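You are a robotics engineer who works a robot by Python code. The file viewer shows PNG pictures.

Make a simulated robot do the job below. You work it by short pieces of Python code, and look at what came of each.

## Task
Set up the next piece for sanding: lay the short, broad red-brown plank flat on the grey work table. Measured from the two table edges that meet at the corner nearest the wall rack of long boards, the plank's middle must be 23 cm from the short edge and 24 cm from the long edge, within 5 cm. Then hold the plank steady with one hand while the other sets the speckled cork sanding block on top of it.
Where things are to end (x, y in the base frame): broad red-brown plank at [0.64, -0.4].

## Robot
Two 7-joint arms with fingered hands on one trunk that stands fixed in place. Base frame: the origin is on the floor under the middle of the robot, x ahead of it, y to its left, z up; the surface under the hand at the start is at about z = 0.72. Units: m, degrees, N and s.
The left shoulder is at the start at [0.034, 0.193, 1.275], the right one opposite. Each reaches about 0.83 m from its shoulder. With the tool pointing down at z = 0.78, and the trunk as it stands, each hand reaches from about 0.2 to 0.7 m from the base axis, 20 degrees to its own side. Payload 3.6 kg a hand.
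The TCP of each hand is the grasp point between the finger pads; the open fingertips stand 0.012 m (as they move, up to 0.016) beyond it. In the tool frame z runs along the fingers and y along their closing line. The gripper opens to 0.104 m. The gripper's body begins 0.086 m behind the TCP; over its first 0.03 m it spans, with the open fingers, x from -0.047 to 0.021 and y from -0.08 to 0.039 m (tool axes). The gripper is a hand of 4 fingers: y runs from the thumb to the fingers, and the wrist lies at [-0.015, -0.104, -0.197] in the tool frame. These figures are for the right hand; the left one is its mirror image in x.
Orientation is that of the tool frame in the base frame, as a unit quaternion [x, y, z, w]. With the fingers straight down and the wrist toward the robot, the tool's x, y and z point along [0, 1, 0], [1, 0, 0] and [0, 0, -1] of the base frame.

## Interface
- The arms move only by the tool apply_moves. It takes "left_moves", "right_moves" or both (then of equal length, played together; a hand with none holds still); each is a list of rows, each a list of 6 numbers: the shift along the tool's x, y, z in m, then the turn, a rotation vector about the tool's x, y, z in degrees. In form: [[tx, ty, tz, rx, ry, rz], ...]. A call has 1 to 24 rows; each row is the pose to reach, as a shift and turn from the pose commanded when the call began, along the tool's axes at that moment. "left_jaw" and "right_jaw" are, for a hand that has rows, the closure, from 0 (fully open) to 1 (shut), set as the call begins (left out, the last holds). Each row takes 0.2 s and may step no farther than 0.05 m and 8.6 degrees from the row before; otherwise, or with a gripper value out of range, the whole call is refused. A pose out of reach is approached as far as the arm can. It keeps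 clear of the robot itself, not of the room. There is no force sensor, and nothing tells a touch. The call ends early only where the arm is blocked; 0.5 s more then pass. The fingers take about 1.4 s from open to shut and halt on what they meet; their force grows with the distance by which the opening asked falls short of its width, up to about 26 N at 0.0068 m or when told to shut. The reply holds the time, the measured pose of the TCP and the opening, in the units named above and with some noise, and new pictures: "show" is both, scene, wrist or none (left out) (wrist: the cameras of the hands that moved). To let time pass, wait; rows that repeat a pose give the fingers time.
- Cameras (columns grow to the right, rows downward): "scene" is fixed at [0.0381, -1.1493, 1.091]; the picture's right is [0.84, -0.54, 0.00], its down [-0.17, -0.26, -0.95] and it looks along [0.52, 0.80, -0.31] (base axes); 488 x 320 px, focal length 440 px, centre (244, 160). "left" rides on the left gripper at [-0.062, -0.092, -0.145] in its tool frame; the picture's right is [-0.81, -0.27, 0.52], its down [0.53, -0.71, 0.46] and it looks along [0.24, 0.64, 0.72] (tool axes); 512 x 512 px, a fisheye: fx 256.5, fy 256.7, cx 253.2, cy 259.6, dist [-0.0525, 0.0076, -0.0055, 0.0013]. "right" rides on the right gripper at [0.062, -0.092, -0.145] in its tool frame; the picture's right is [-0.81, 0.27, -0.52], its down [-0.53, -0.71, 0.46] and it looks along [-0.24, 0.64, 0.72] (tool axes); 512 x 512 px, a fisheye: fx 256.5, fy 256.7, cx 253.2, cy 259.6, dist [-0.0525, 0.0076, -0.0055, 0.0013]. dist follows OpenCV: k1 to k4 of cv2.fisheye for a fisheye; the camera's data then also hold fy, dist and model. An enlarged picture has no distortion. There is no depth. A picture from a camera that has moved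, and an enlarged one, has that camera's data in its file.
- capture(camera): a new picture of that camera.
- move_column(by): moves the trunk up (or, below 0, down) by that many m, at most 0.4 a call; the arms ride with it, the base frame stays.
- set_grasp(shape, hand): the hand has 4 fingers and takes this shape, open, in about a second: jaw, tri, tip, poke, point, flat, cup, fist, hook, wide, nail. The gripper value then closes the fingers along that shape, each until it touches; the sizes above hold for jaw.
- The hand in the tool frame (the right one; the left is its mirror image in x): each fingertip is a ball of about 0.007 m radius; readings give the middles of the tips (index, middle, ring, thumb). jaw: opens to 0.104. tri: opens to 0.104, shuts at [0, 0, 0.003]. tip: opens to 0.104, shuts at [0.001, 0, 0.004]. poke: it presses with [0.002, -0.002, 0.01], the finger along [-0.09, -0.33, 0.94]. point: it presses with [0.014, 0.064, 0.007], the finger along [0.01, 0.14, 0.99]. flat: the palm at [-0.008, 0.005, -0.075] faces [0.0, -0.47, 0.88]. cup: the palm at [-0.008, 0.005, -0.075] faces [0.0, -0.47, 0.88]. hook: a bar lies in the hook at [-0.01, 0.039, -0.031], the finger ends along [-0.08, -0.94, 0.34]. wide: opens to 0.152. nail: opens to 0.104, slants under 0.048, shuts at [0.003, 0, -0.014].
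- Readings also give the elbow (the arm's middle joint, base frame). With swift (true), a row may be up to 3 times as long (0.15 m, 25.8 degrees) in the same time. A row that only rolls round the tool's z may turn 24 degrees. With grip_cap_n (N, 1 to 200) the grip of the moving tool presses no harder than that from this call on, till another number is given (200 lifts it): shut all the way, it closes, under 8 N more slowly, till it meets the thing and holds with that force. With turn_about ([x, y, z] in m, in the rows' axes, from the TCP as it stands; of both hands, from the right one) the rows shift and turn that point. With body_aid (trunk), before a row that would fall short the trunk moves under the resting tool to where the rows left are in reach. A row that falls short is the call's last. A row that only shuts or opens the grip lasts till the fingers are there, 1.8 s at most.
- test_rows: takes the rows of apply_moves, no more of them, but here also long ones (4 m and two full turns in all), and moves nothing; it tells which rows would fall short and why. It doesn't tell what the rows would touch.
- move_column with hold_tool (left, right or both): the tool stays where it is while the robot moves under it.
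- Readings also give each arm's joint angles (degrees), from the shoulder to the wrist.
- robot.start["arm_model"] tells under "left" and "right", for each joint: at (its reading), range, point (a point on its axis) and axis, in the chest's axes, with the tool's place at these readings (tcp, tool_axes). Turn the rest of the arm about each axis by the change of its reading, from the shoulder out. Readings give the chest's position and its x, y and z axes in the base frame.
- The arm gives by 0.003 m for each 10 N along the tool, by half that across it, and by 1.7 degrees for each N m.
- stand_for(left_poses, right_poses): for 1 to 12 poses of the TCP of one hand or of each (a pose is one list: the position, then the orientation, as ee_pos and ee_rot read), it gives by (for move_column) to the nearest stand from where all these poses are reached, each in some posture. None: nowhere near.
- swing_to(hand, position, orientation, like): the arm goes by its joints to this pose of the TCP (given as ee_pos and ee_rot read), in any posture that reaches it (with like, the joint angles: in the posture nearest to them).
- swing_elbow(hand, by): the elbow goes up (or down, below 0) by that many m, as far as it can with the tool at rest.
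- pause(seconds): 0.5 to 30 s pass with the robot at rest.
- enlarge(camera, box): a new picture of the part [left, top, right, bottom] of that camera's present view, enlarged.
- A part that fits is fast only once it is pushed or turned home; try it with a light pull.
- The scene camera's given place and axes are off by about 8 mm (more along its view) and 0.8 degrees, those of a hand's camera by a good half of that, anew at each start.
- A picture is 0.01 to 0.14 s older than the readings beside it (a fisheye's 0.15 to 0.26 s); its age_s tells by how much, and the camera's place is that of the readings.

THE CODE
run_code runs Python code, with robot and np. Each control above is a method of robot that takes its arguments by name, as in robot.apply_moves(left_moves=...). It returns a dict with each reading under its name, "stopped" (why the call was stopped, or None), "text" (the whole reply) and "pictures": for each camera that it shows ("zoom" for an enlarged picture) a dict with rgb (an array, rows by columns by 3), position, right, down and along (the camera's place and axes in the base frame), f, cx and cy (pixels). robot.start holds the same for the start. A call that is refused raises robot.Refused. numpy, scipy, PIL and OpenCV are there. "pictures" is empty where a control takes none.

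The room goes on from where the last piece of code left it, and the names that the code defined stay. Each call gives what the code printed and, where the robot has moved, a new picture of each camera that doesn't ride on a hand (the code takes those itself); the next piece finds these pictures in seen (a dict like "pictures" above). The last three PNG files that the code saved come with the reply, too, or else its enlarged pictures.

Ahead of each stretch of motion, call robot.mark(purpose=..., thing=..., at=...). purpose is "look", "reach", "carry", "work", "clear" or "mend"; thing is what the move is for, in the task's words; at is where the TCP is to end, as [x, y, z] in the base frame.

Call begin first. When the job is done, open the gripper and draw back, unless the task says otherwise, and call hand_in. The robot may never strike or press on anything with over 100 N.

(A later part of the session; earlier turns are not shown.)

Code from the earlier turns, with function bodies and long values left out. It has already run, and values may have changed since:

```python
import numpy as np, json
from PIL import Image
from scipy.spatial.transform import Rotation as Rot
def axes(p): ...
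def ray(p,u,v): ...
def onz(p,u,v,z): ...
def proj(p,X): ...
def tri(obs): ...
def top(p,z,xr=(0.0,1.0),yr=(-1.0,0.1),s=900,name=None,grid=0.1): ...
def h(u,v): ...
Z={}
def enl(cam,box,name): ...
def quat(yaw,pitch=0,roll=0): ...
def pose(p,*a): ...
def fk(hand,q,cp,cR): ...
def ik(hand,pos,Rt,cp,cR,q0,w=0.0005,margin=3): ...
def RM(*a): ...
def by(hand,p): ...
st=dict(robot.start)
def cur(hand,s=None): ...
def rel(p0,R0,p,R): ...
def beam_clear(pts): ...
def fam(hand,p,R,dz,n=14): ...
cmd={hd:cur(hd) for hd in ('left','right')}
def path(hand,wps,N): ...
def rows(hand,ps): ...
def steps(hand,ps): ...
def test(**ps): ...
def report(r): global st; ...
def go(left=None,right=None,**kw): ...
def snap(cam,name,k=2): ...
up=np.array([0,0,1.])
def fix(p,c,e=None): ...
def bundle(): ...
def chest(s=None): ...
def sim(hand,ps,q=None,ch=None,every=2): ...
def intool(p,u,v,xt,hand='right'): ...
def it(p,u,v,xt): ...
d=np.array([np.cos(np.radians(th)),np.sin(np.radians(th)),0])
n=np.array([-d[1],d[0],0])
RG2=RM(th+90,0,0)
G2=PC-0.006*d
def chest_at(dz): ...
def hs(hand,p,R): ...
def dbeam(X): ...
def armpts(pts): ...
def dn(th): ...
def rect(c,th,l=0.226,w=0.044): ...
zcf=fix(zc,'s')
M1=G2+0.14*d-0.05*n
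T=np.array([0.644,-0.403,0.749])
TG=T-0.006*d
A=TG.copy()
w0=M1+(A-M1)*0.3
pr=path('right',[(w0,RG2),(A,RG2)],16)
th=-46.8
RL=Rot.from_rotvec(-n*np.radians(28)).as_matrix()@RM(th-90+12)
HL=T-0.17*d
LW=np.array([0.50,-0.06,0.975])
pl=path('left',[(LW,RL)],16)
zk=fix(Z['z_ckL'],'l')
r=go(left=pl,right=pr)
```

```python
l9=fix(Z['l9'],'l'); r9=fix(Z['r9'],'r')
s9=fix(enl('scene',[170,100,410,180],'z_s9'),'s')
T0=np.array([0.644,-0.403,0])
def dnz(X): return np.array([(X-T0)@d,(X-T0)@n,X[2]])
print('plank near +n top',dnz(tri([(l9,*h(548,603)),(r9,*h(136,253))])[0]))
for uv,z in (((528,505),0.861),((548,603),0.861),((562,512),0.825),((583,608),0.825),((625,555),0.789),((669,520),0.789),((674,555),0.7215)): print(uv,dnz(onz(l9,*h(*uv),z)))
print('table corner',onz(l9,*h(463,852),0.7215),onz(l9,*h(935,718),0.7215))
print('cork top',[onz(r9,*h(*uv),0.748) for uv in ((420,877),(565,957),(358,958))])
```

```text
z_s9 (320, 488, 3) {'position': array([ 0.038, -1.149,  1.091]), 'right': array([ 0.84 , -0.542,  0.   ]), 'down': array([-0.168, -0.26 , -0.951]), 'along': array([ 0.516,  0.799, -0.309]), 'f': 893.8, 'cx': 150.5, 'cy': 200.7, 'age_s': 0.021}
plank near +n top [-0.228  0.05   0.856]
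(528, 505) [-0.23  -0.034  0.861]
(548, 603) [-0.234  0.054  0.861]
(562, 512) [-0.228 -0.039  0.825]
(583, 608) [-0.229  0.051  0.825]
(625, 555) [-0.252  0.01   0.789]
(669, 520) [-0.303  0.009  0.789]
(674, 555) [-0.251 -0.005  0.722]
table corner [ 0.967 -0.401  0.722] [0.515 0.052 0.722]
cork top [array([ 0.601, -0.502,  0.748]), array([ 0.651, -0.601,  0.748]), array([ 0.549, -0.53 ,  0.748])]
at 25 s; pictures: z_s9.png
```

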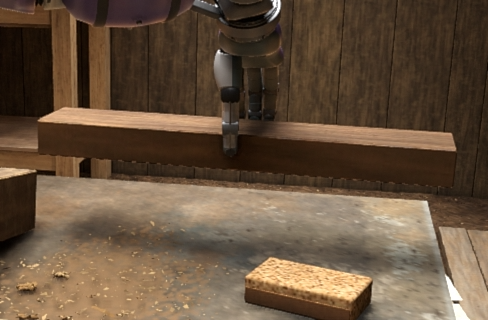

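```python
r=robot.move_column(by=-0.07)
for hd in cmd: cmd[hd]=(cmd[hd][0]-0.07*up,cmd[hd][1])
report(r); print(r['right_fingertips']); print(r['text'][:300])
snap('left','l10'); enl('scene',[170,130,410,230],'z_s10')
```

```text
stopped: None t 26.4
left [ 0.5   -0.06   0.906] err [-0.     0.     0.001] rot err [-0.2  0.2  0.1] w 0.1039 elbow [0.3363, 0.2622, 0.9285] q [84.7, 16.6, -39.3, 97.5, 84.3, -85.9, -73.3]
right [ 0.638 -0.4    0.784] err [-0.001 -0.001  0.002] rot err [-0.2  0.2  0. ] w 0.0887 elbow [0.3103, -0.3628, 0.97] q [86.7, 34.2, -7.0, 41.4, 58.7, -81.6, -64.4]
chest [0.0652, -0.001, 1.109] [0.8404, 0.0002, -0.5419] [-0.328, 0.208]
[[0.0068, 0.0495, 0.0049], [-0.0109, 0.0482, 0.0037], [-0.0263, 0.0503, 0.0003], [0.0001, -0.0481, 0.0035]]
time_s: 26.4
left_ee_pos: [0.4996, -0.0597, 0.9062]
left_ee_rot: [0.926, -0.289, 0.21, 0.121]
left_width: 0.1039
left_shape: jaw
left_fingertips: [[-0.0055, 0.058, 0.0027], [0.0113, 0.0597, 0.0037], [0.0274, 0.0598, -0.0003], [0.0007, -0.0589, 0.0018]]
left_joint angles: [84.7, 16.6, -39.3, 97.5, 84
z_s10 (320, 488, 3) {'position': array([ 0.038, -1.149,  1.091]), 'right': array([ 0.84 , -0.542,  0.   ]), 'down': array([-0.168, -0.26 , -0.951]), 'along': array([ 0.516,  0.799, -0.309]), 'f': 893.8, 'cx': 150.5, 'cy': 119.3, 'age_s': 0.027}
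at 26 s; pictures: scene, l10.png, z_s10.png
```

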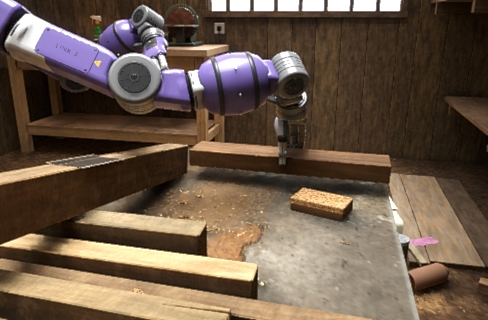

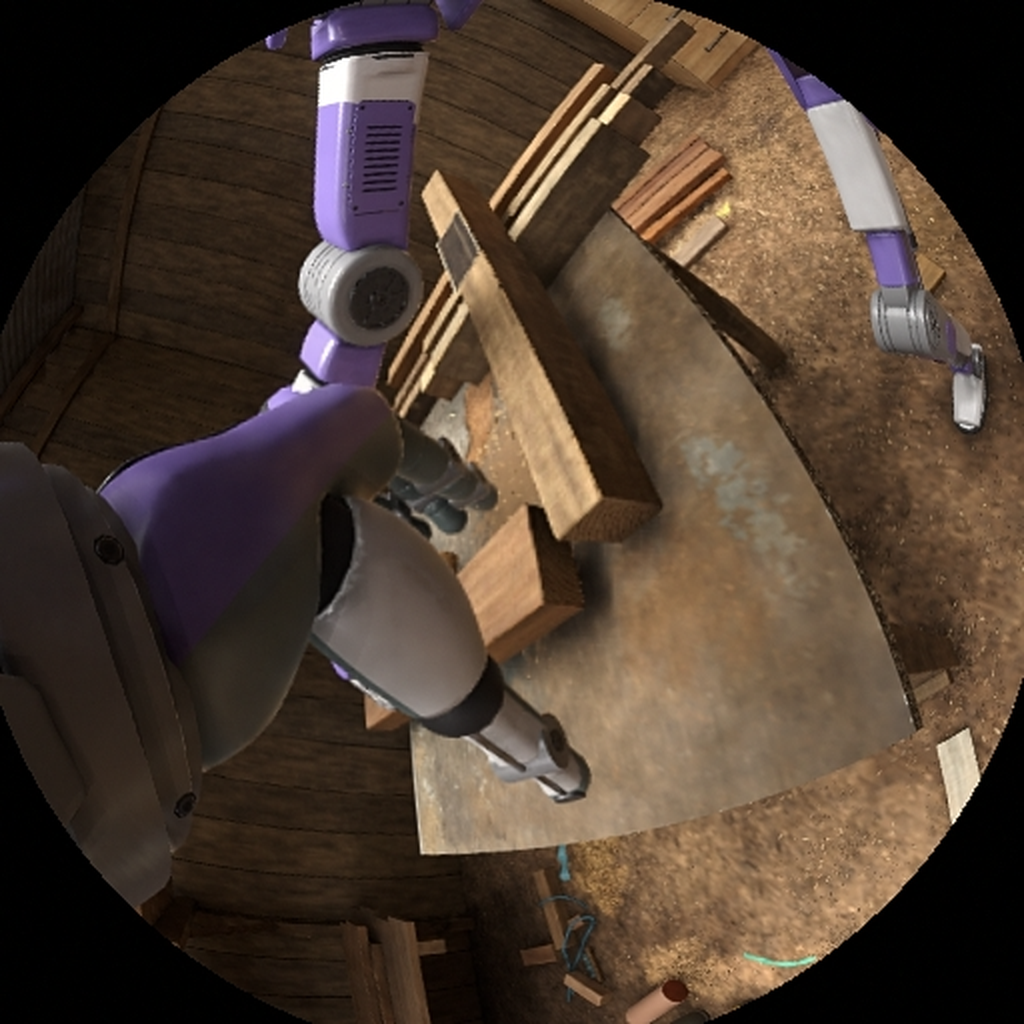

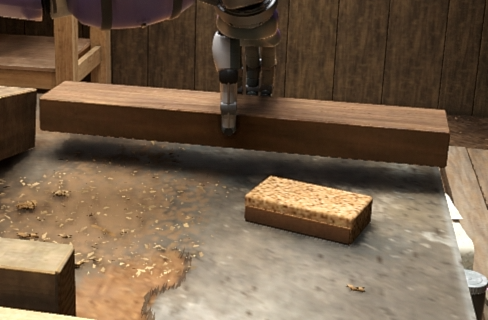

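```python
for skew,roll,d0 in ((12,28,-0.17),(16,28,-0.172),(20,25,-0.178),(20,30,-0.17),(10,35,-0.16)):
    Rl=Rot.from_rotvec(-n*np.radians(roll)).as_matrix()@RM(th-90+skew)
    p=T+d0*d+0.004*n; p[2]=0.745
    q,e,ea,pts=ik('left',p,Rl,*chest(),np.array([80,-10,-50,40,80,-60,-110.]),margin=1)
    X,rr=hs('left',p,Rl)
    print(skew,roll,d0,'e %.3f/%.0f'%(e,ea),np.round(q),'hand-beam %.3f'%(dbeam(X)-rr).min())
    print('  ',robot.test_rows(left_moves=rows('left',path('left',[(p+0.07*up,Rl),(p,Rl)],12)))['text'])
CKC=np.array([0.6,-0.5635,0.735])
for roll in (-10,-15,-20,-25):
    print(roll); sim('right',[(CKC,RM(28,0,roll)),(T+0.04*d+0.025*up,RM(43,0,roll))],every=1)
```

```text
12 28 -0.17 e 0.000/0 [  90.  -20.  -56.   35.   80.  -59. -102.] hand-beam 0.029
   every row is in reach
left fingertips at the last pose, as now bent (base frame): [[0.493, -0.321, 0.746], [0.505, -0.33, 0.753], [0.516, -0.338, 0.765], [0.566, -0.229, 0.739]]
16 28 -0.172 e 0.000/0 [ 87. -18. -53.  41.  75. -58. -96.] hand-beam 0.029
   every row is in reach
left fingertips at the last pose, as now bent (base frame): [[0.494, -0.322, 0.748], [0.507, -0.33, 0.755], [0.519, -0.337, 0.767], [0.561, -0.226, 0.737]]
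20 25 -0.178 e 0.000/0 [ 86. -17. -53.  44.  73. -58. -89.] hand-beam 0.025
   every row is in reach
left fingertips at the last pose, as now bent (base frame): [[0.493, -0.319, 0.749], [0.507, -0.327, 0.755], [0.52, -0.333, 0.766], [0.553, -0.22, 0.736]]
20 30 -0.17 e 0.000/0 [ 83. -16. -52.  46.  73. -55. -93.] hand-beam 0.026
   every row is in reach
left fingertips at the last pose, as now bent (base frame): [[0.499, -0.325, 0.751], [0.512, -0.332, 0.758], [0.524, -0.338, 0.77], [0.56, -0.226, 0.734]]
10 35 -0.16 e 0.000/0 [  87.  -19.  -55.   38.   81.  -55. -109.] hand-beam 0.026
   every row is in reach
left fingertips at the last pose, as now bent (base frame): [[0.498, -0.327, 0.746], [0.51, -0.336, 0.755], [0.519, -0.343, 0.768], [0.575, -0.238, 0.739]]
-10
0 [ 0.6   -0.564  0.735] e 0.000 [ 90.  43.  -4.  17.  60. -62. -83.] elbow [ 0.292 -0.404  0.999] clear 0.156
1 [ 0.671 -0.432  0.774] e 0.000 [ 92.  33.  -9.  30.  57. -70. -75.] elbow [ 0.323 -0.361  0.987] clear 0.153
-15
0 [ 0.6   -0.564  0.735] e 0.000 [ 76.  43.   1.  37.  58. -62. -74.] elbow [ 0.259 -0.409  0.954] clear 0.103
1 [ 0.671 -0.432  0.774] e 0.000 [ 84.  34.  -7.  44.  55. -69. -71.] elbow [ 0.303 -0.366  0.958] clear 0.119
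-20
0 [ 0.6   -0.564  0.735] e 0.000 [ 69.  43.   3.  47.  57. -59. -71.] elbow [ 0.239 -0.409  0.934] clear 0.079
1 [ 0.671 -0.432  0.774] e 0.000 [ 78.  35.  -6.  52.  53. -67. -69.] elbow [ 0.287 -0.369  0.938] clear 0.096
-25
0 [ 0.6   -0.564  0.735] e 0.000 [ 64.  43.   5.  55.  54. -56. -68.] elbow [ 0.223 -0.408  0.919] clear 0.063
1 [ 0.671 -0.432  0.774] e 0.000 [ 74.  35.  -5.  59.  51. -64. -68.] elbow [ 0.272 -0.37   0.922] clear 0.079
at 26 s; pictures: scene
```

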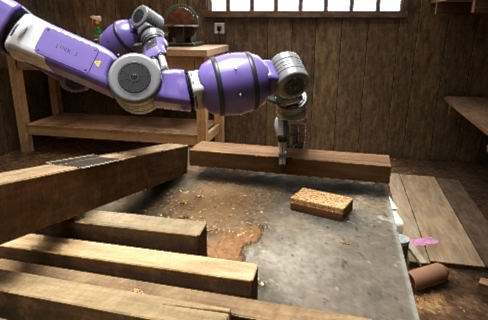

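```python
TG2=TG+0.002*d; TG2[2]=0.7445
pr=path('right',[(TG2,RG2)],7); test(right=pr)
r=go(right=pr); print(r['right_fingertips'])
enl('scene',[170,130,410,230],'z_s11'); snap('left','l11'); snap('right','r11')
```

```text
right max step (np.float64(0.007), np.float64(0.0))
every row is in reach
right fingertips at the last pose, as now bent (base frame): [[0.674, -0.362, 0.741], [0.684, -0.375, 0.742], [0.696, -0.386, 0.745], [0.606, -0.433, 0.742]]
stopped: None t 28.4
left [ 0.498 -0.059  0.906] err [-0.002  0.001  0.001] rot err [ 0.1 -0.2  0.1] w 0.1039 elbow [0.3363, 0.2622, 0.9285] q [84.8, 16.7, -39.6, 97.7, 84.0, -86.0, -73.2]
right [ 0.642 -0.4    0.751] err [0.001 0.    0.007] rot err [ 0.3 -0.9  0.1] w 0.0888 elbow [0.3152, -0.3581, 0.9668] q [87.3, 32.7, -6.6, 33.5, 59.1, -76.6, -70.8]
chest [0.0643, -0.0002, 1.1079] [0.8411, -0.0001, -0.5409] [-0.328, 0.208]
[[0.0068, 0.0495, 0.0049], [-0.0105, 0.0487, 0.0046], [-0.0263, 0.0503, 0.0003], [0.0001, -0.0481, 0.0035]]
z_s11 (320, 488, 3) {'position': array([ 0.038, -1.149,  1.091]), 'right': array([ 0.84 , -0.542,  0.   ]), 'down': array([-0.168, -0.26 , -0.951]), 'along': array([ 0.516,  0.799, -0.309]), 'f': 893.8, 'cx': 150.5, 'cy': 119.3, 'age_s': 0.026}
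at 28 s; pictures: scene, z_s11.png, l11.png, r11.png
```

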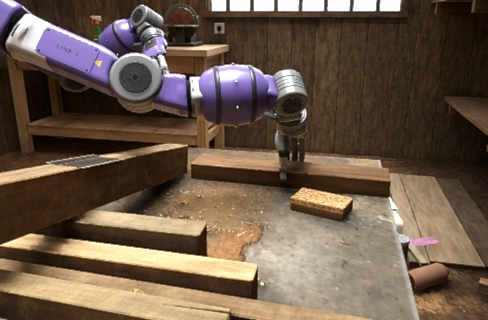

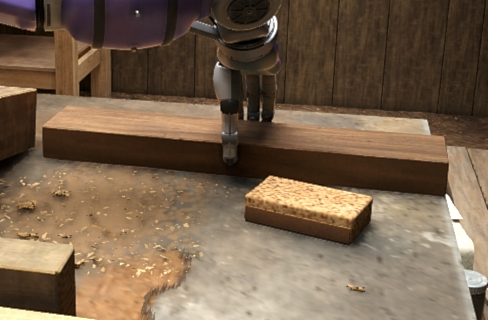

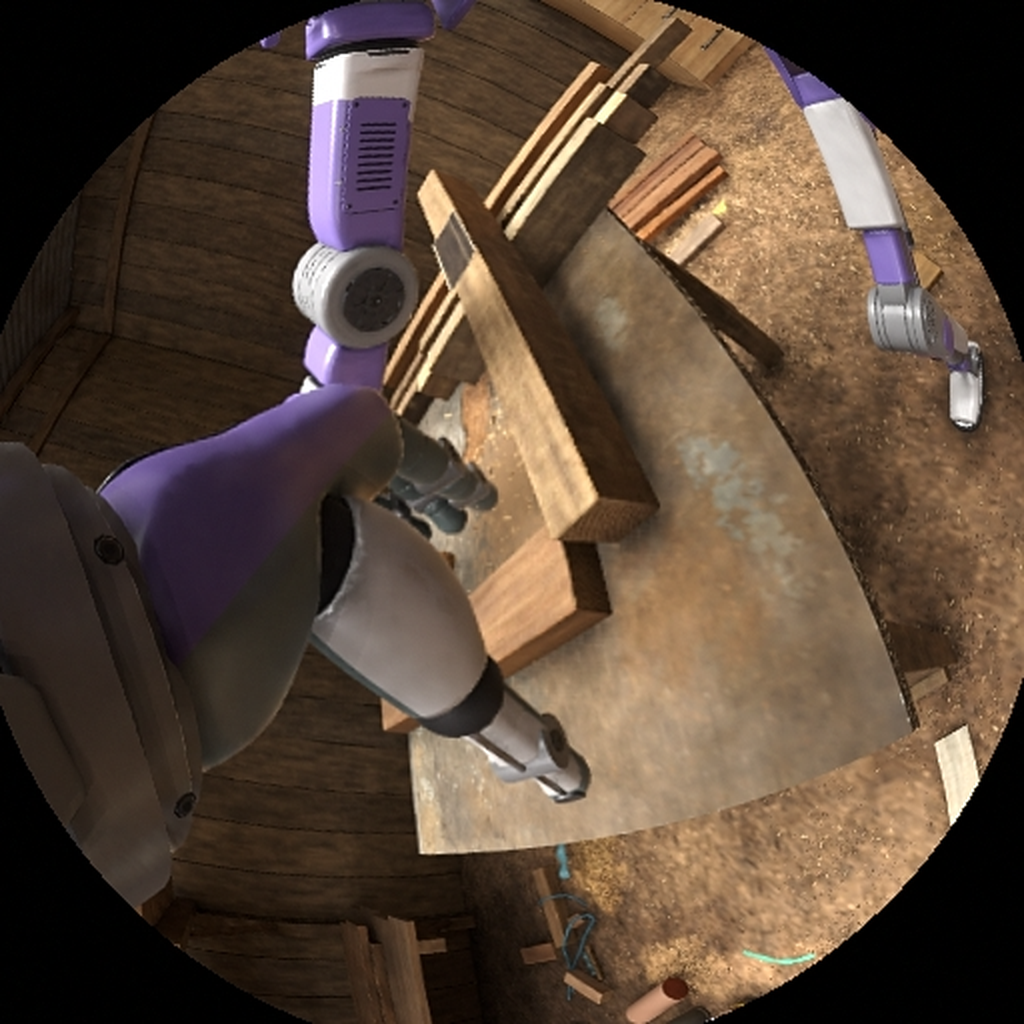

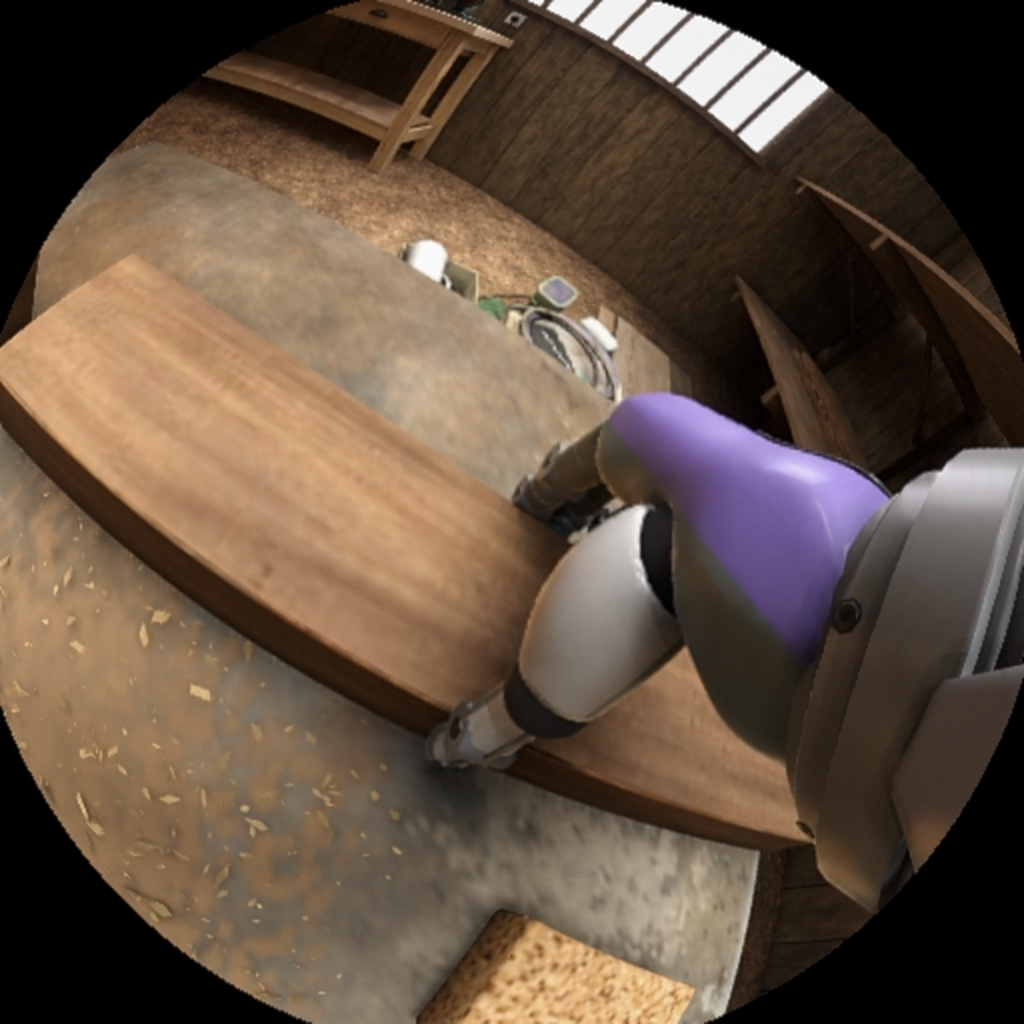

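```python
l11=fix(Z['l11'],'l'); r11=fix(Z['r11'],'r'); s11=fix(Z['z_s11'],'s')
print('near +n top',dnz(tri([(l11,*h(577,611)),(r11,*h(135,253))])[0]),dnz(onz(l11,*h(577,611),0.757)),dnz(onz(r11,*h(135,253),0.757)))
print('near +n bottom',dnz(onz(l11,*h(612,613),0.7215)))
print('-n top edge',[dnz(onz(r11,*h(*uv),0.757)) for uv in ((0,378),(230,590),(400,690),(600,780),(800,840))])
print('+n top edge',[dnz(onz(r11,*h(*uv),0.757)) for uv in ((300,365),(480,480))])
print('scene bottom corners',dnz(onz(s11,43,157,0.7215)),dnz(onz(s11,446,194,0.7215)))
RL=RM(th-90+15,0,25)
HL=T0-0.173*d+0.005*n; HL[2]=0.745
RC=RM(28,0,-14); GC=np.array([0.6,-0.5635,0.7395])-0.005*dn(-62)[0]
pl=path('left',[(HL+0.085*up-0.02*d+0.03*n,RL),(HL+0.04*up-0.008*d,RL),(HL,RL)],16)
a0=TG2.copy(); a0[2]=0.79
a1=(TG2+GC)/2; a1[2]=0.812
pr=path('right',[(a0,RG2),(a1,RM(36,0,-8)),(GC+0.055*up,RC)],16)
test(left=pl,right=pr)
sim('right',pr,every=3); sim('left',pl,every=3)
for (a,Ra),(b,Rb) in zip(pl,pr):
    X,r1_=hs('left',a,Ra); Y,r2_=hs('right',b,Rb)
    print('hands gap %.3f'%(np.linalg.norm(X[:,None]-Y,axis=2)-r1_[:,None]-r2_).min(),'left-beam %.3f'%(dbeam(X)-r1_).min(),dnz(a),dnz(b))
```

```text
near +n top [-0.224  0.047  0.757] [-0.223  0.048  0.757] [-0.225  0.046  0.757]
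near +n bottom [-0.224  0.046  0.722]
-n top edge [array([-0.213, -0.042,  0.757]), array([-0.087, -0.045,  0.757]), array([-0.03 , -0.045,  0.757]), array([ 0.049, -0.045,  0.757]), array([ 0.209, -0.045,  0.757])]
+n top edge [array([-0.117,  0.043,  0.757]), array([-0.033,  0.045,  0.757])]
scene bottom corners [-0.226 -0.04   0.722] [ 0.223 -0.033  0.722]
left max step (np.float64(0.022), np.float64(0.9))
right max step (np.float64(0.022), np.float64(2.2))
every row is in reach
left fingertips at the last pose, as now bent (base frame): [[0.495, -0.32, 0.741], [0.508, -0.329, 0.747], [0.519, -0.338, 0.758], [0.561, -0.224, 0.744]]
right fingertips at the last pose, as now bent (base frame): [[0.64, -0.532, 0.789], [0.646, -0.546, 0.794], [0.654, -0.559, 0.801], [0.556, -0.583, 0.792]]
0 [ 0.641 -0.4    0.754] e 0.000 [ 88.  33.  -7.  34.  59. -77. -70.] elbow [ 0.314 -0.358  0.969] clear 0.134
3 [ 0.641 -0.4    0.789] e 0.000 [ 88.  34.  -7.  40.  58. -82. -65.] elbow [ 0.311 -0.365  0.972] clear 0.135
6 [ 0.632 -0.433  0.806] e 0.000 [ 83.  38.  -5.  49.  58. -81. -61.] elbow [ 0.29  -0.383  0.962] clear 0.120
9 [ 0.617 -0.489  0.812] e 0.000 [ 80.  43.  -2.  51.  58. -78. -62.] elbow [ 0.27  -0.404  0.963] clear 0.115
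12 [ 0.605 -0.532  0.805] e 0.000 [ 78.  45.  -0.  50.  58. -74. -63.] elbow [ 0.256 -0.415  0.962] clear 0.110
15 [ 0.598 -0.559  0.795] e 0.000 [ 76.  47.   1.  48.  57. -71. -65.] elbow [ 0.249 -0.42   0.962] clear 0.108
0 [ 0.505 -0.072  0.904] e 0.000 [ 86.  15. -41.  95.  83. -85. -74.] elbow [0.34  0.252 0.931] clear 0.344
3 [ 0.523 -0.124  0.895] e 0.000 [ 90.   7. -45.  85.  78. -82. -74.] elbow [0.354 0.208 0.943] clear 0.307
6 [ 0.535 -0.184  0.869] e 0.000 [ 92.  -3. -49.  73.  73. -77. -75.] elbow [0.357 0.156 0.954] clear 0.258
9 [ 0.537 -0.236  0.832] e 0.000 [ 93. -11. -53.  60.  68. -71. -78.] elbow [0.35  0.107 0.961] clear 0.209
12 [ 0.524 -0.268  0.784] e 0.000 [ 90. -17. -56.  51.  66. -65. -81.] elbow [0.334 0.079 0.951] clear 0.154
15 [ 0.529 -0.273  0.745] e 0.000 [ 89. -20. -55.  40.  68. -60. -90.] elbow [0.326 0.061 0.952] clear 0.121
hands gap 0.255 left-beam 0.125 [-0.336  0.125  0.904] [-0.004 -0.     0.754]
hands gap 0.238 left-beam 0.118 [-0.321  0.119  0.903] [-0.004 -0.     0.766]
hands gap 0.219 left-beam 0.111 [-0.304  0.112  0.9  ] [-0.004 -0.     0.778]
hands gap 0.200 left-beam 0.103 [-0.286  0.103  0.895] [-0.004 -0.     0.789]
hands gap 0.179 left-beam 0.092 [-0.268  0.092  0.888] [-0.002 -0.003  0.795]
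hands gap 0.167 left-beam 0.081 [-0.25   0.081  0.879] [ 0.004 -0.013  0.801]
hands gap 0.161 left-beam 0.071 [-0.234  0.07   0.869] [ 0.014 -0.029  0.806]
hands gap 0.159 left-beam 0.065 [-0.219  0.058  0.857] [ 0.025 -0.047  0.81 ]
hands gap 0.160 left-beam 0.062 [-0.206  0.047  0.845] [ 0.036 -0.065  0.812]
hands gap 0.159 left-beam 0.063 [-0.195  0.037  0.832] [ 0.044 -0.079  0.812]
hands gap 0.159 left-beam 0.060 [-0.187  0.025  0.818] [ 0.053 -0.092  0.81 ]
hands gap 0.163 left-beam 0.053 [-0.183  0.012  0.801] [ 0.06  -0.105  0.808]
hands gap 0.170 left-beam 0.046 [-0.181  0.005  0.784] [ 0.067 -0.116  0.805]
hands gap 0.179 left-beam 0.038 [-0.178  0.003  0.769] [ 0.073 -0.126  0.801]
hands gap 0.188 left-beam 0.031 [-0.175  0.003  0.755] [ 0.078 -0.134  0.798]
hands gap 0.196 left-beam 0.029 [-0.173  0.005  0.745] [ 0.082 -0.141  0.795]
at 28 s; pictures: scene
```

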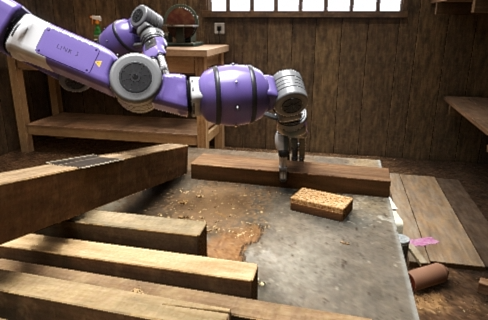

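```python
robot.mark(purpose='clear',thing='broad red-brown plank',at=[float(x) for x in a0])
r=go(right=[(TG2,RG2)],right_jaw=0.27)
HL=T0-0.173*d+0.003*n; HL[2]=0.745
robot.mark(purpose='reach',thing='broad red-brown plank (left hand, to hold it steady)',at=[float(x) for x in HL])
r=robot.set_grasp(shape='wide',hand='left')
pl=path('left',[(HL+0.085*up-0.02*d+0.03*n,RL),(HL+0.04*up-0.008*d,RL),(HL,RL)],16)
r=go(left=pl,right=pr,left_jaw=0.2); print(r['left_fingertips'])
snap('left','l12'); snap('right','r12'); enl('scene',[160,110,400,230],'z_s12')
```

```text
stopped: None t 29.9
left [ 0.499 -0.059  0.906] err [-0.001  0.001  0.001] rot err [ 0.1 -0.2  0.1] w 0.1039 elbow [0.3363, 0.2622, 0.9285] q [84.9, 16.7, -39.6, 97.7, 84.0, -86.1, -73.1]
right [ 0.641 -0.399  0.746] err [-0.001  0.001  0.001] rot err [-0.  -0.1  0.1] w 0.1112 elbow [0.3182, -0.3583, 0.9709] q [88.3, 32.3, -7.2, 31.2, 58.5, -76.0, -71.5]
chest [0.0644, -0.0008, 1.1079] [0.8407, 0.0, -0.5415] [-0.328, 0.208]
stopped: None t 35.2
left [ 0.528 -0.276  0.747] err [-0.    -0.001  0.002] rot err [-0.2 -0.2 -0.2] w 0.1215 elbow [0.3468, 0.0734, 0.9792] q [97.9, -16.6, -79.8, 41.0, 93.1, -49.6, -86.9]
right [ 0.597 -0.559  0.795] err [-0.001 -0.     0.001] rot err [-0.3  0.1  0.1] w 0.1112 elbow [0.2476, -0.4193, 0.962] q [76.1, 46.8, 1.4, 48.1, 57.3, -71.0, -65.2]
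chest [0.0645, -0.0008, 1.1074] [0.8404, 0.0, -0.5419] [-0.328, 0.208]
[[-0.0059, 0.0671, -0.0021], [0.0107, 0.0679, -0.0008], [0.0277, 0.0686, -0.0046], [0.0003, -0.0678, -0.0038]]
z_s12 (320, 488, 3) {'position': array([ 0.038, -1.149,  1.091]), 'right': array([ 0.84 , -0.542,  0.   ]), 'down': array([-0.168, -0.26 , -0.951]), 'along': array([ 0.516,  0.799, -0.309]), 'f': 893.8, 'cx': 170.8, 'cy': 139.7, 'age_s': 0.041}
at 35 s; pictures: scene, l12.png, r12.png, z_s12.png
```

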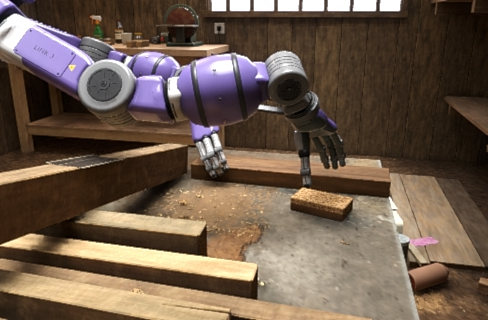

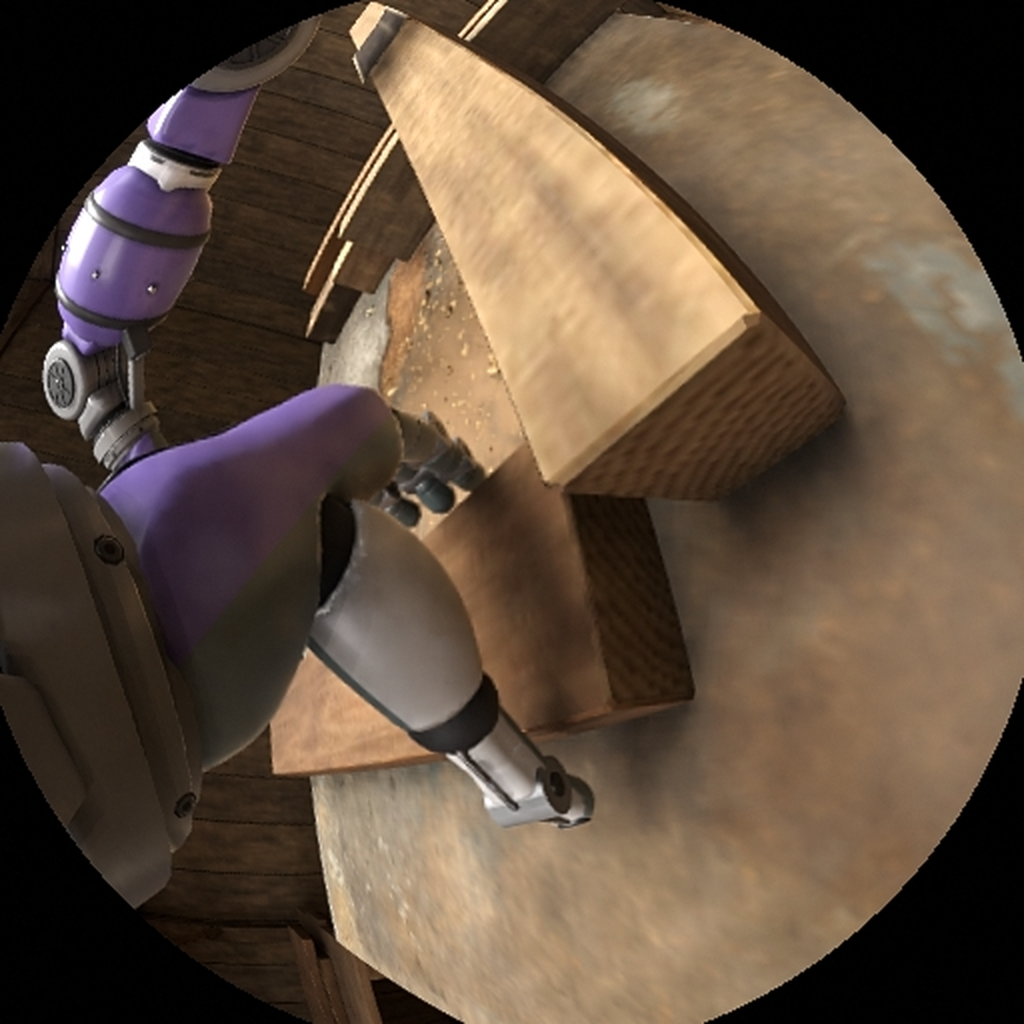

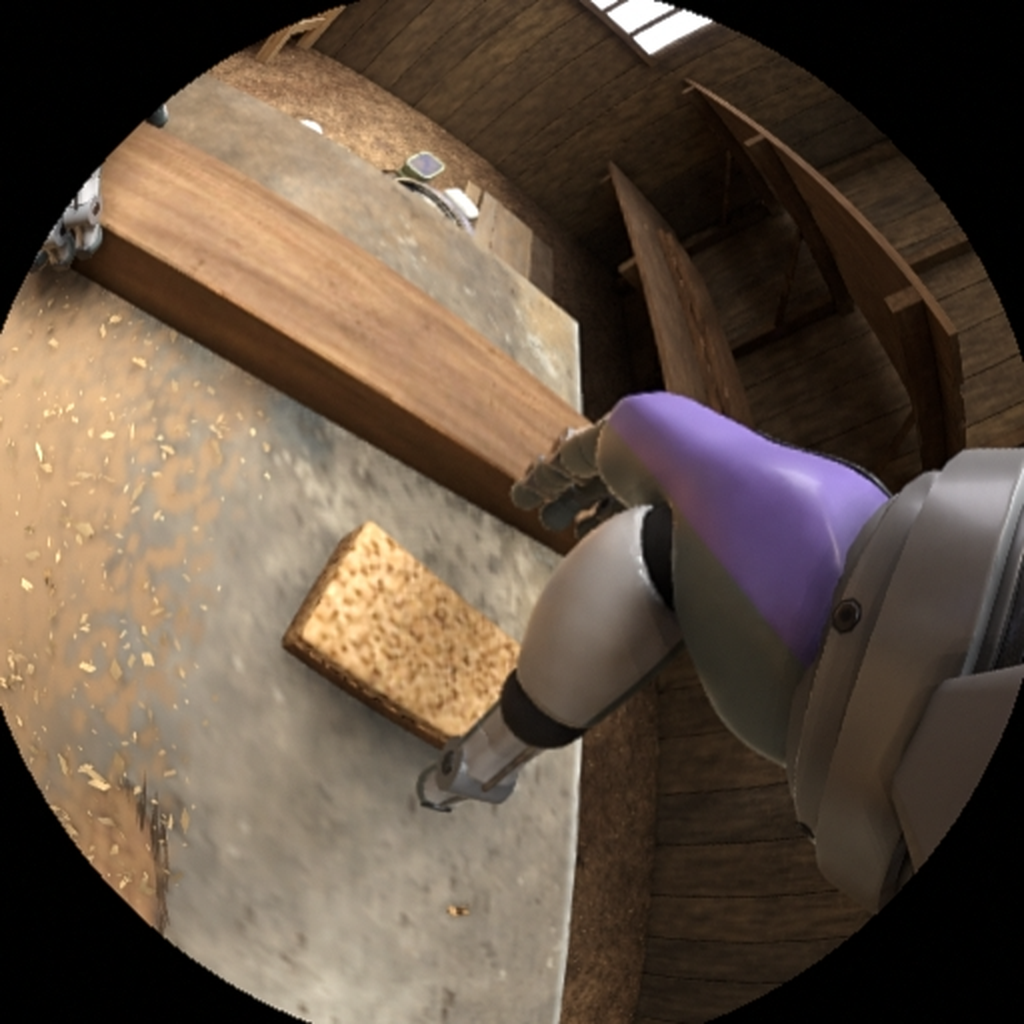

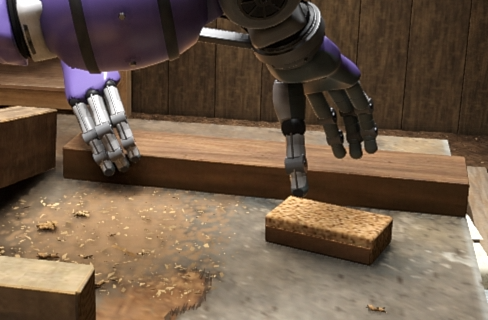

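```python
r12=fix(Z['r12'],'r')
c=[onz(r12,*h(*uv),0.748) for uv in ((371,521),(298,641))]; print('cork near top corners',c)
robot.mark(purpose='reach',thing='speckled cork sanding block',at=[float(x) for x in GC])
pr=path('right',[(GC,RC)],6); pl=[(HL,RL)]*6
test(right=pr)
r=go(left=pl,right=pr,left_jaw=1.0,right_jaw=0.43,grip_cap_n=14); print(r['left_fingertips'],r['right_fingertips'])
snap('left','l13'); snap('right','r13'); enl('scene',[160,110,400,230],'z_s13')
```

```text
cork near top corners [array([ 0.602, -0.506,  0.748]), array([ 0.546, -0.533,  0.748])]
right max step (np.float64(0.011), np.float64(0.0))
every row is in reach
right fingertips at the last pose, as now bent (base frame): [[0.65, -0.525, 0.738], [0.658, -0.539, 0.74], [0.666, -0.553, 0.748], [0.542, -0.589, 0.741]]
stopped: None t 36.9
left [ 0.527 -0.275  0.749] err [-0.001  0.     0.004] rot err [-0.2 -0.3 -0.4] w 0.0909 elbow [0.3502, 0.0769, 0.9791] q [98.1, -16.9, -79.7, 40.6, 93.2, -49.9, -87.2]
right [ 0.599 -0.559  0.756] err [ 0.001 -0.     0.016] rot err [-1.4  1.4 -0.8] w 0.0857 elbow [0.258, -0.4108, 0.9565] q [77.1, 44.3, -0.2, 41.0, 55.5, -65.8, -68.7]
chest [0.0631, 0.0022, 1.1079] [0.8417, -0.0011, -0.5399] [-0.328, 0.208]
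[[-0.0057, 0.0487, 0.0039], [0.011, 0.0537, 0.0041], [0.027, 0.0585, 0.0003], [0.0008, -0.054, 0.0025]] [[0.0063, 0.0399, 0.0063], [-0.0111, 0.0442, 0.0039], [-0.0275, 0.0513, -0.0006], [-0.0037, -0.0517, 0.003]]
z_s13 (320, 488, 3) {'position': array([ 0.038, -1.149,  1.091]), 'right': array([ 0.84 , -0.542,  0.   ]), 'down': array([-0.168, -0.26 , -0.951]), 'along': array([ 0.516,  0.799, -0.309]), 'f': 893.8, 'cx': 170.8, 'cy': 139.7, 'age_s': 0.041}
at 37 s; pictures: scene, l13.png, r13.png, z_s13.png
```

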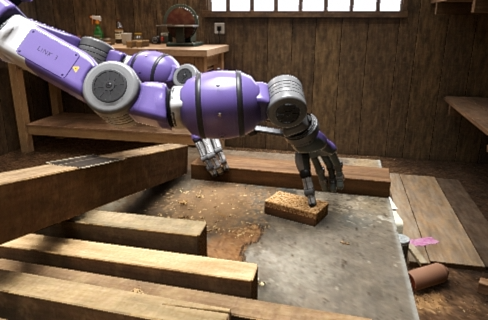

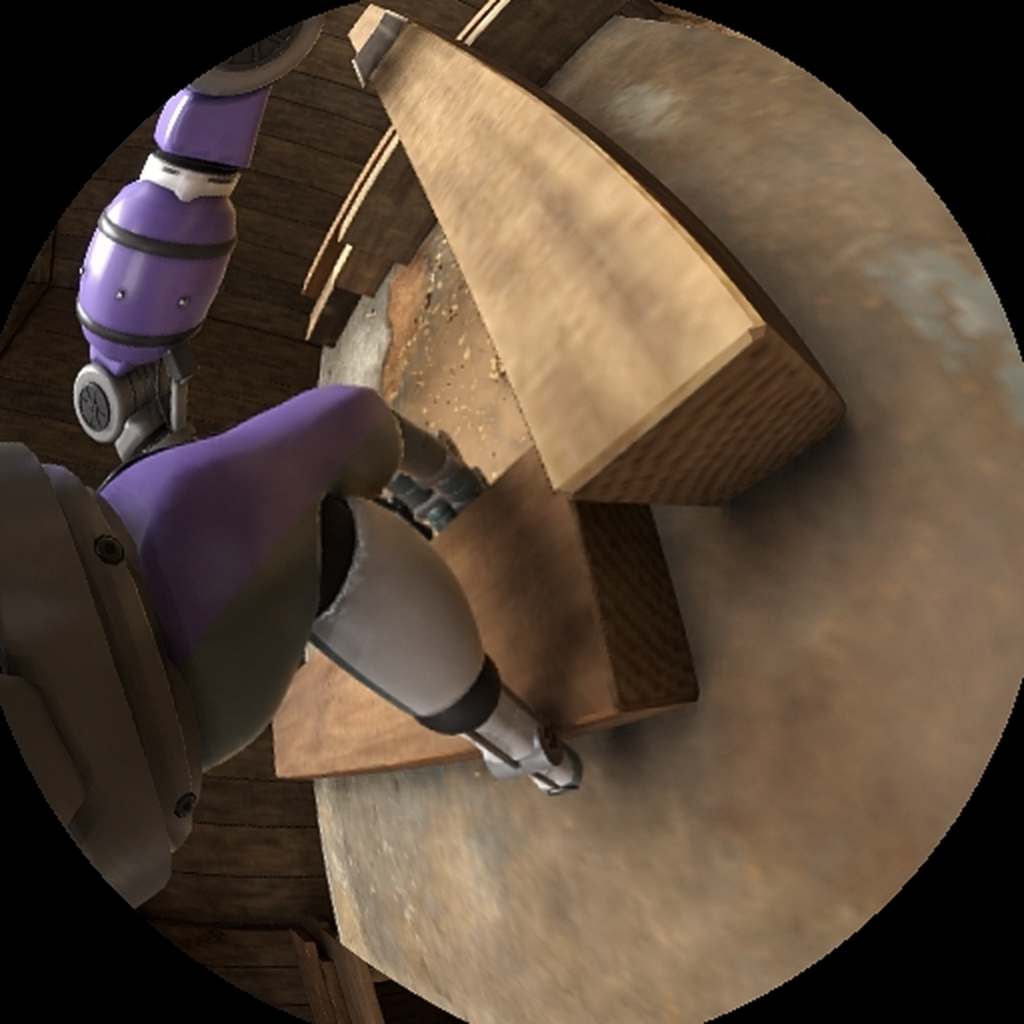

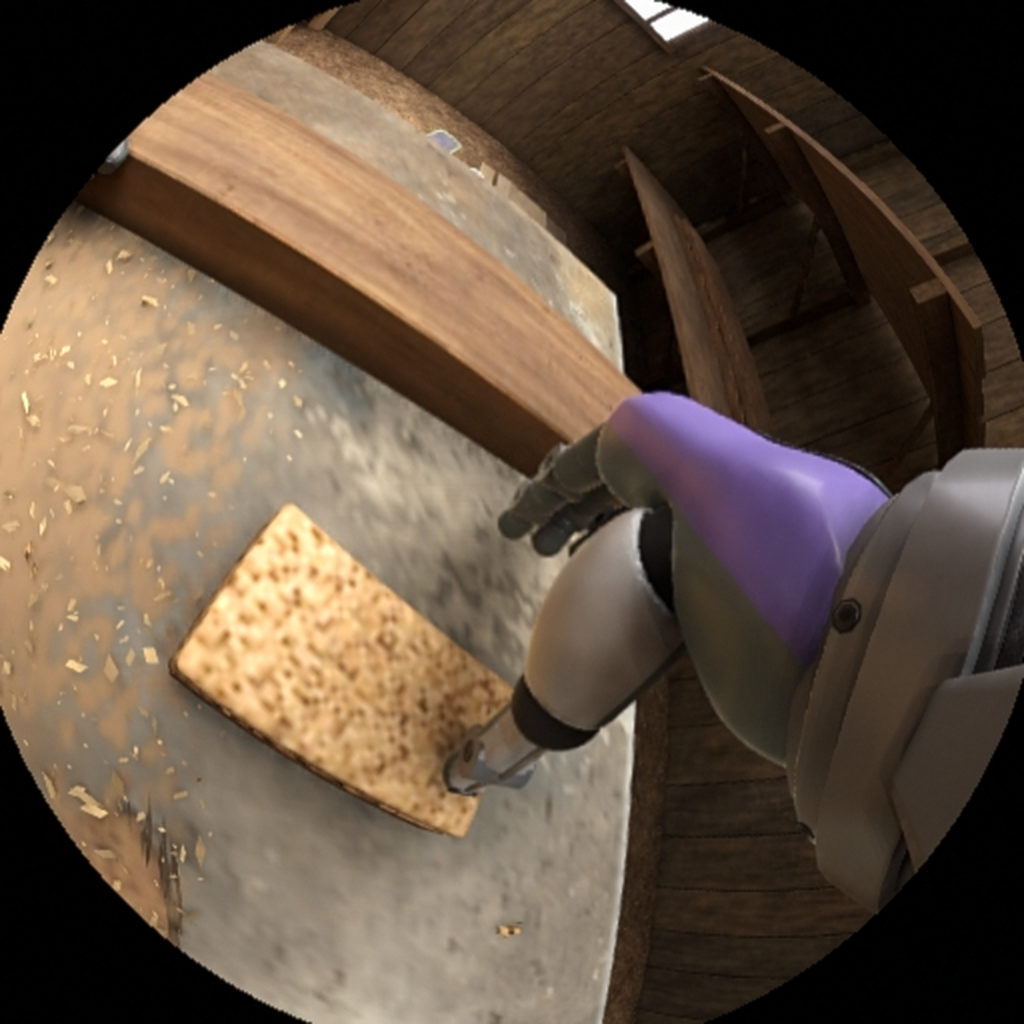

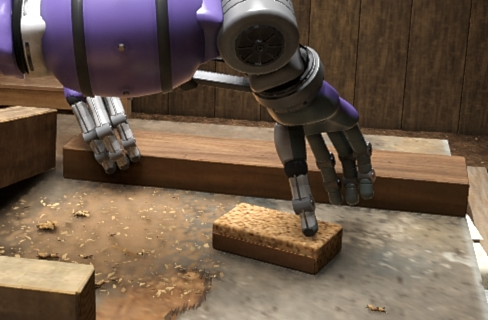

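```python
r13=fix(Z['r13'],'r'); s13=fix(Z['z_s13'],'s')
c=np.array([onz(r13,*h(*uv),0.748) for uv in ((290,503),(174,664),(465,836))]); print(c)
print([onz(s13,*uv,0.7215) for uv in ((213,249),(317,275),(342,252))])
ck=(c[0]+c[2])/2; e=c[2]-c[1]; ckth=np.degrees(np.arctan2(e[1],e[0])); print(ck,ckth)
print(st['text'])
```

```text
[[ 0.547 -0.493  0.748]
 [ 0.494 -0.518  0.748]
 [ 0.54  -0.614  0.748]]
[array([ 0.496, -0.517,  0.722]), array([ 0.544, -0.612,  0.722]), array([ 0.597, -0.588,  0.722])]
[ 0.544 -0.554  0.748] -64.08311003520205
time_s: 36.9
left_ee_pos: [0.5269, -0.2745, 0.7489]
left_ee_rot: [0.937, -0.27, 0.211, 0.061]
left_width: 0.0909
left_shape: wide
left_fingertips: [[-0.0057, 0.0487, 0.0039], [0.011, 0.0537, 0.0041], [0.027, 0.0585, 0.0003], [0.0008, -0.054, 0.0025]]
left_joint angles: [98.1, -16.9, -79.7, 40.6, 93.2, -49.9, -87.2]
left_elbow: [0.3502, 0.0769, 0.9791]
right_ee_pos: [0.5987, -0.5593, 0.7558]
right_ee_rot: [0.515, 0.848, -0.08, 0.1]
right_width: 0.0857
right_shape: wide
right_fingertips: [[0.0063, 0.0399, 0.0063], [-0.0111, 0.0442, 0.0039], [-0.0275, 0.0513, -0.0006], [-0.0037, -0.0517, 0.003]]
right_joint angles: [77.1, 44.3, -0.2, 41.0, 55.5, -65.8, -68.7]
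right_elbow: [0.258, -0.4108, 0.9565]
left joints allow a turn about the tool's z of: [10.0, -20.0]
right joints allow a turn about the tool's z of: [140.0, -10.0]
trunk travel left (down, up): [-0.328, 0.208]
chest position: [0.0631, 0.0022, 1.1079]
chest axes: [[0.8417, -0.0011, -0.5399], [0.0, 1.0, -0.002], [0.5399, 0.0016, 0.8417]]
at 37 s; pictures: none, as the robot has not moved
```

```python
dk,nk=dn(-64)
RC2=RM(26,0,-4); GC2=np.array([0.5445,-0.5535,0.7395])-0.005*dk
robot.mark(purpose='mend',thing='speckled cork sanding block',at=[float(x) for x in GC2])
b0=GC.copy(); b0[2]=0.775
pr=path('right',[(b0,RC),(GC2+0.045*up,RC2)],8)
test(right=pr); q=sim('right',pr+[(GC2,RC2)],every=4)
r=go(right=pr); print(r['left_fingertips'],r['right_fingertips'])
snap('right','r14'); enl('scene',[160,110,400,230],'z_s14')
```

```text
right max step (np.float64(0.016), np.float64(2.6))
every row is in reach
right fingertips at the last pose, as now bent (base frame): [[0.585, -0.522, 0.781], [0.592, -0.537, 0.782], [0.6, -0.551, 0.788], [0.494, -0.581, 0.785]]
0 [ 0.598 -0.559  0.749] e 0.000 [ 77.  44.   1.  39.  58. -65. -72.] elbow [ 0.257 -0.408  0.957] clear 0.106
4 [ 0.584 -0.557  0.781] e 0.000 [ 77.  47.   2.  44.  59. -72. -66.] elbow [ 0.249 -0.418  0.964] clear 0.111
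8 [ 0.542 -0.549  0.74 ] e 0.000 [ 65.  47.   8.  48.  64. -74. -64.] elbow [ 0.218 -0.422  0.937] clear 0.078
stopped: None t 40.0
left [ 0.527 -0.275  0.75 ] err [-0.    -0.001  0.005] rot err [ 0.  -0.3 -0.9] w 0.0901 elbow [0.3477, 0.0739, 0.9817] q [98.3, -16.9, -79.7, 40.8, 93.3, -50.4, -87.5]
right [ 0.545 -0.549  0.784] err [ 0.002 -0.    -0.   ] rot err [-0.1 -0.  -0.1] w 0.0861 elbow [0.2153, -0.434, 0.9477] q [65.8, 49.7, 8.1, 55.3, 63.7, -78.5, -58.6]
chest [0.0652, 0.0003, 1.1076] [0.8407, -0.0001, -0.5416] [-0.328, 0.208]
[[-0.0053, 0.048, 0.0043], [0.0103, 0.0533, 0.0042], [0.0274, 0.0568, -0.0006], [0.0003, -0.0552, 0.0035]] [[0.0053, 0.0496, 0.0047], [-0.0101, 0.0503, 0.0045], [-0.0275, 0.0513, -0.0006], [0.0001, -0.0518, 0.0032]]
z_s14 (320, 488, 3) {'position': array([ 0.038, -1.149,  1.091]), 'right': array([ 0.84 , -0.542,  0.   ]), 'down': array([-0.168, -0.26 , -0.951]), 'along': array([ 0.516,  0.799, -0.309]), 'f': 893.8, 'cx': 170.8, 'cy': 139.7, 'age_s': 0.024}
at 40 s; pictures: scene, r14.png, z_s14.png
```

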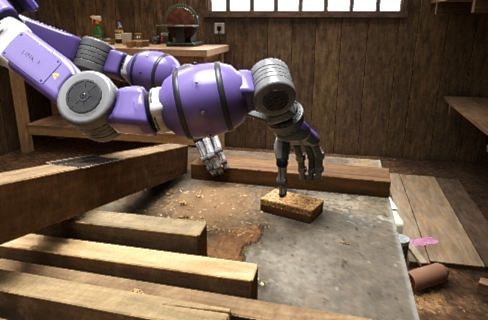

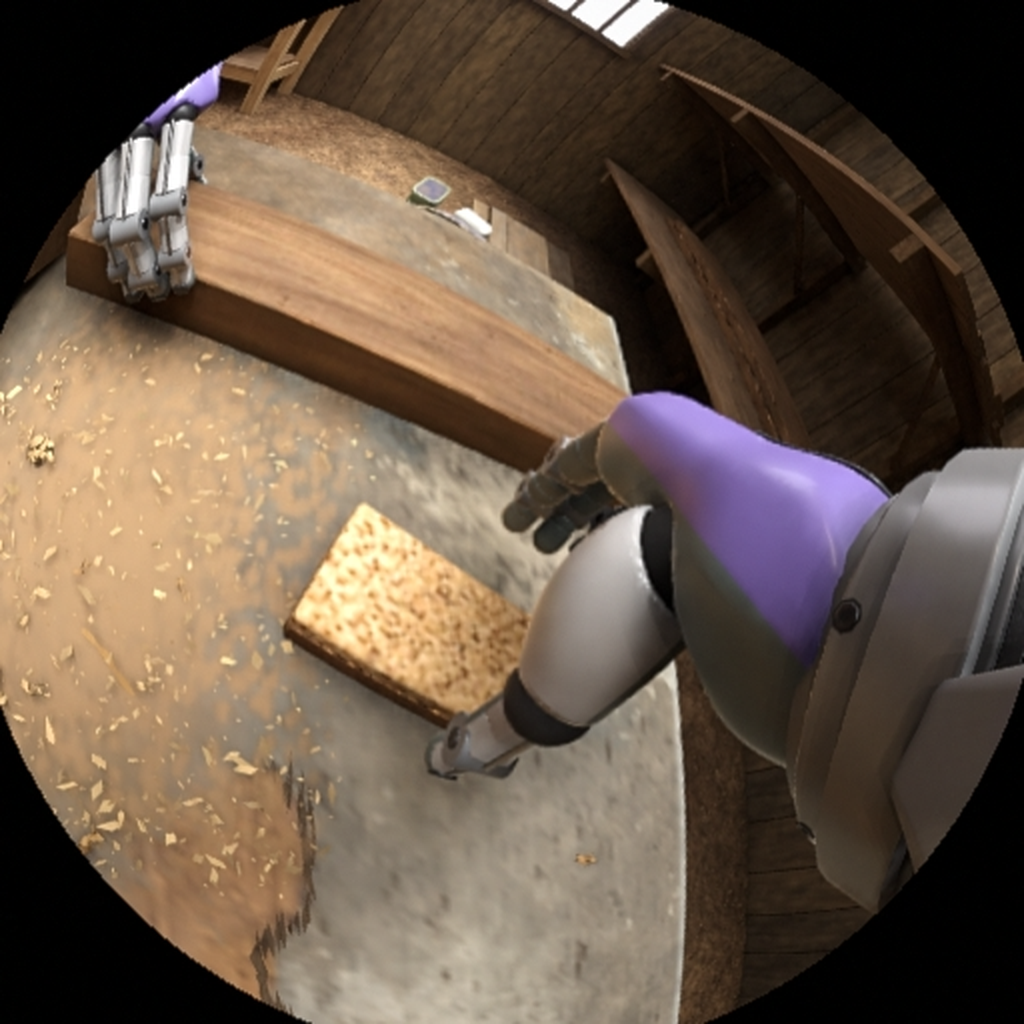

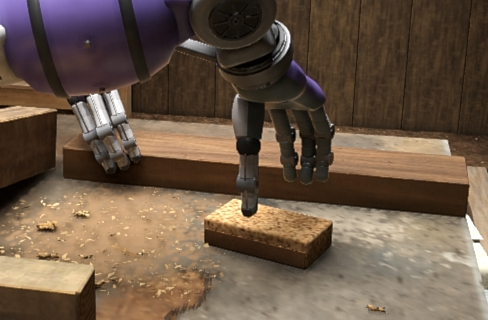

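```python
r14=fix(Z['r14'],'r'); s14=fix(Z['z_s14'],'s')
c=np.array([onz(r14,*h(*uv),0.748) for uv in ((363,502),(292,617),(465,708),(527,614))]); print(c)
cs=np.array([onz(s14,*uv,0.7215) for uv in ((204,244),(304,269),(332,246))]); print(cs,(cs[0]+cs[2])/2)
e=cs[1]-cs[0]; print(np.degrees(np.arctan2(e[1],e[0])))
e=c[2]-c[1]+c[3]-c[0]; ckth=np.degrees(np.arctan2(e[1],e[0])); dk,nk=dn(ckth)
ck=(c[0]+c[1])/2+0.053*dk; print(ck,ckth)
for roll in (-4,0,3,6):
    print(roll); sim('right',[(np.r_[ck[:2],0.7395]-0.005*dk,RM(ckth+90,0,roll)),(T+0.0*d+0.027*up,RM(th+90,0,roll))],every=1)
```

```text
[[ 0.546 -0.482  0.748]
 [ 0.491 -0.507  0.748]
 [ 0.528 -0.575  0.748]
 [ 0.585 -0.563  0.748]]
[[ 0.495 -0.504  0.722]
 [ 0.542 -0.597  0.722]
 [ 0.598 -0.573  0.722]] [ 0.547 -0.538  0.722]
-63.124903548306754
[ 0.543 -0.542  0.748] -63.09795675953422
-4
0 [ 0.54  -0.537  0.74 ] e 0.000 [ 61.  47.   9.  55.  64. -74. -61.] elbow [ 0.208 -0.423  0.926] clear 0.066
1 [ 0.644 -0.403  0.776] e 0.000 [ 84.  34.  -6.  45.  57. -79. -65.] elbow [ 0.302 -0.365  0.955] clear 0.116
0
0 [ 0.54  -0.537  0.74 ] e 0.000 [ 67.  47.   7.  47.  65. -77. -64.] elbow [ 0.223 -0.423  0.938] clear 0.079
1 [ 0.644 -0.403  0.776] e 0.000 [ 89.  33.  -5.  35.  57. -80. -68.] elbow [ 0.317 -0.36   0.975] clear 0.140
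3
0 [ 0.54  -0.537  0.74 ] e 0.000 [ 71.  47.   6.  41.  65. -79. -66.] elbow [ 0.236 -0.422  0.949] clear 0.093
1 [ 0.644 -0.403  0.776] e 0.000 [ 96.  32.  -6.  24.  55. -80. -72.] elbow [ 0.332 -0.355  1.001] clear 0.169
6
0 [ 0.54  -0.537  0.74 ] e 0.000 [ 77.  47.   5.  32.  64. -80. -69.] elbow [ 0.252 -0.42   0.965] clear 0.112
1 [ 0.644 -0.403  0.776] e 0.003 [103.  32. -14.  11.  61. -78. -76.] elbow [ 0.344 -0.351  1.032] clear 0.202
at 40 s; pictures: none, as the robot has not moved
```

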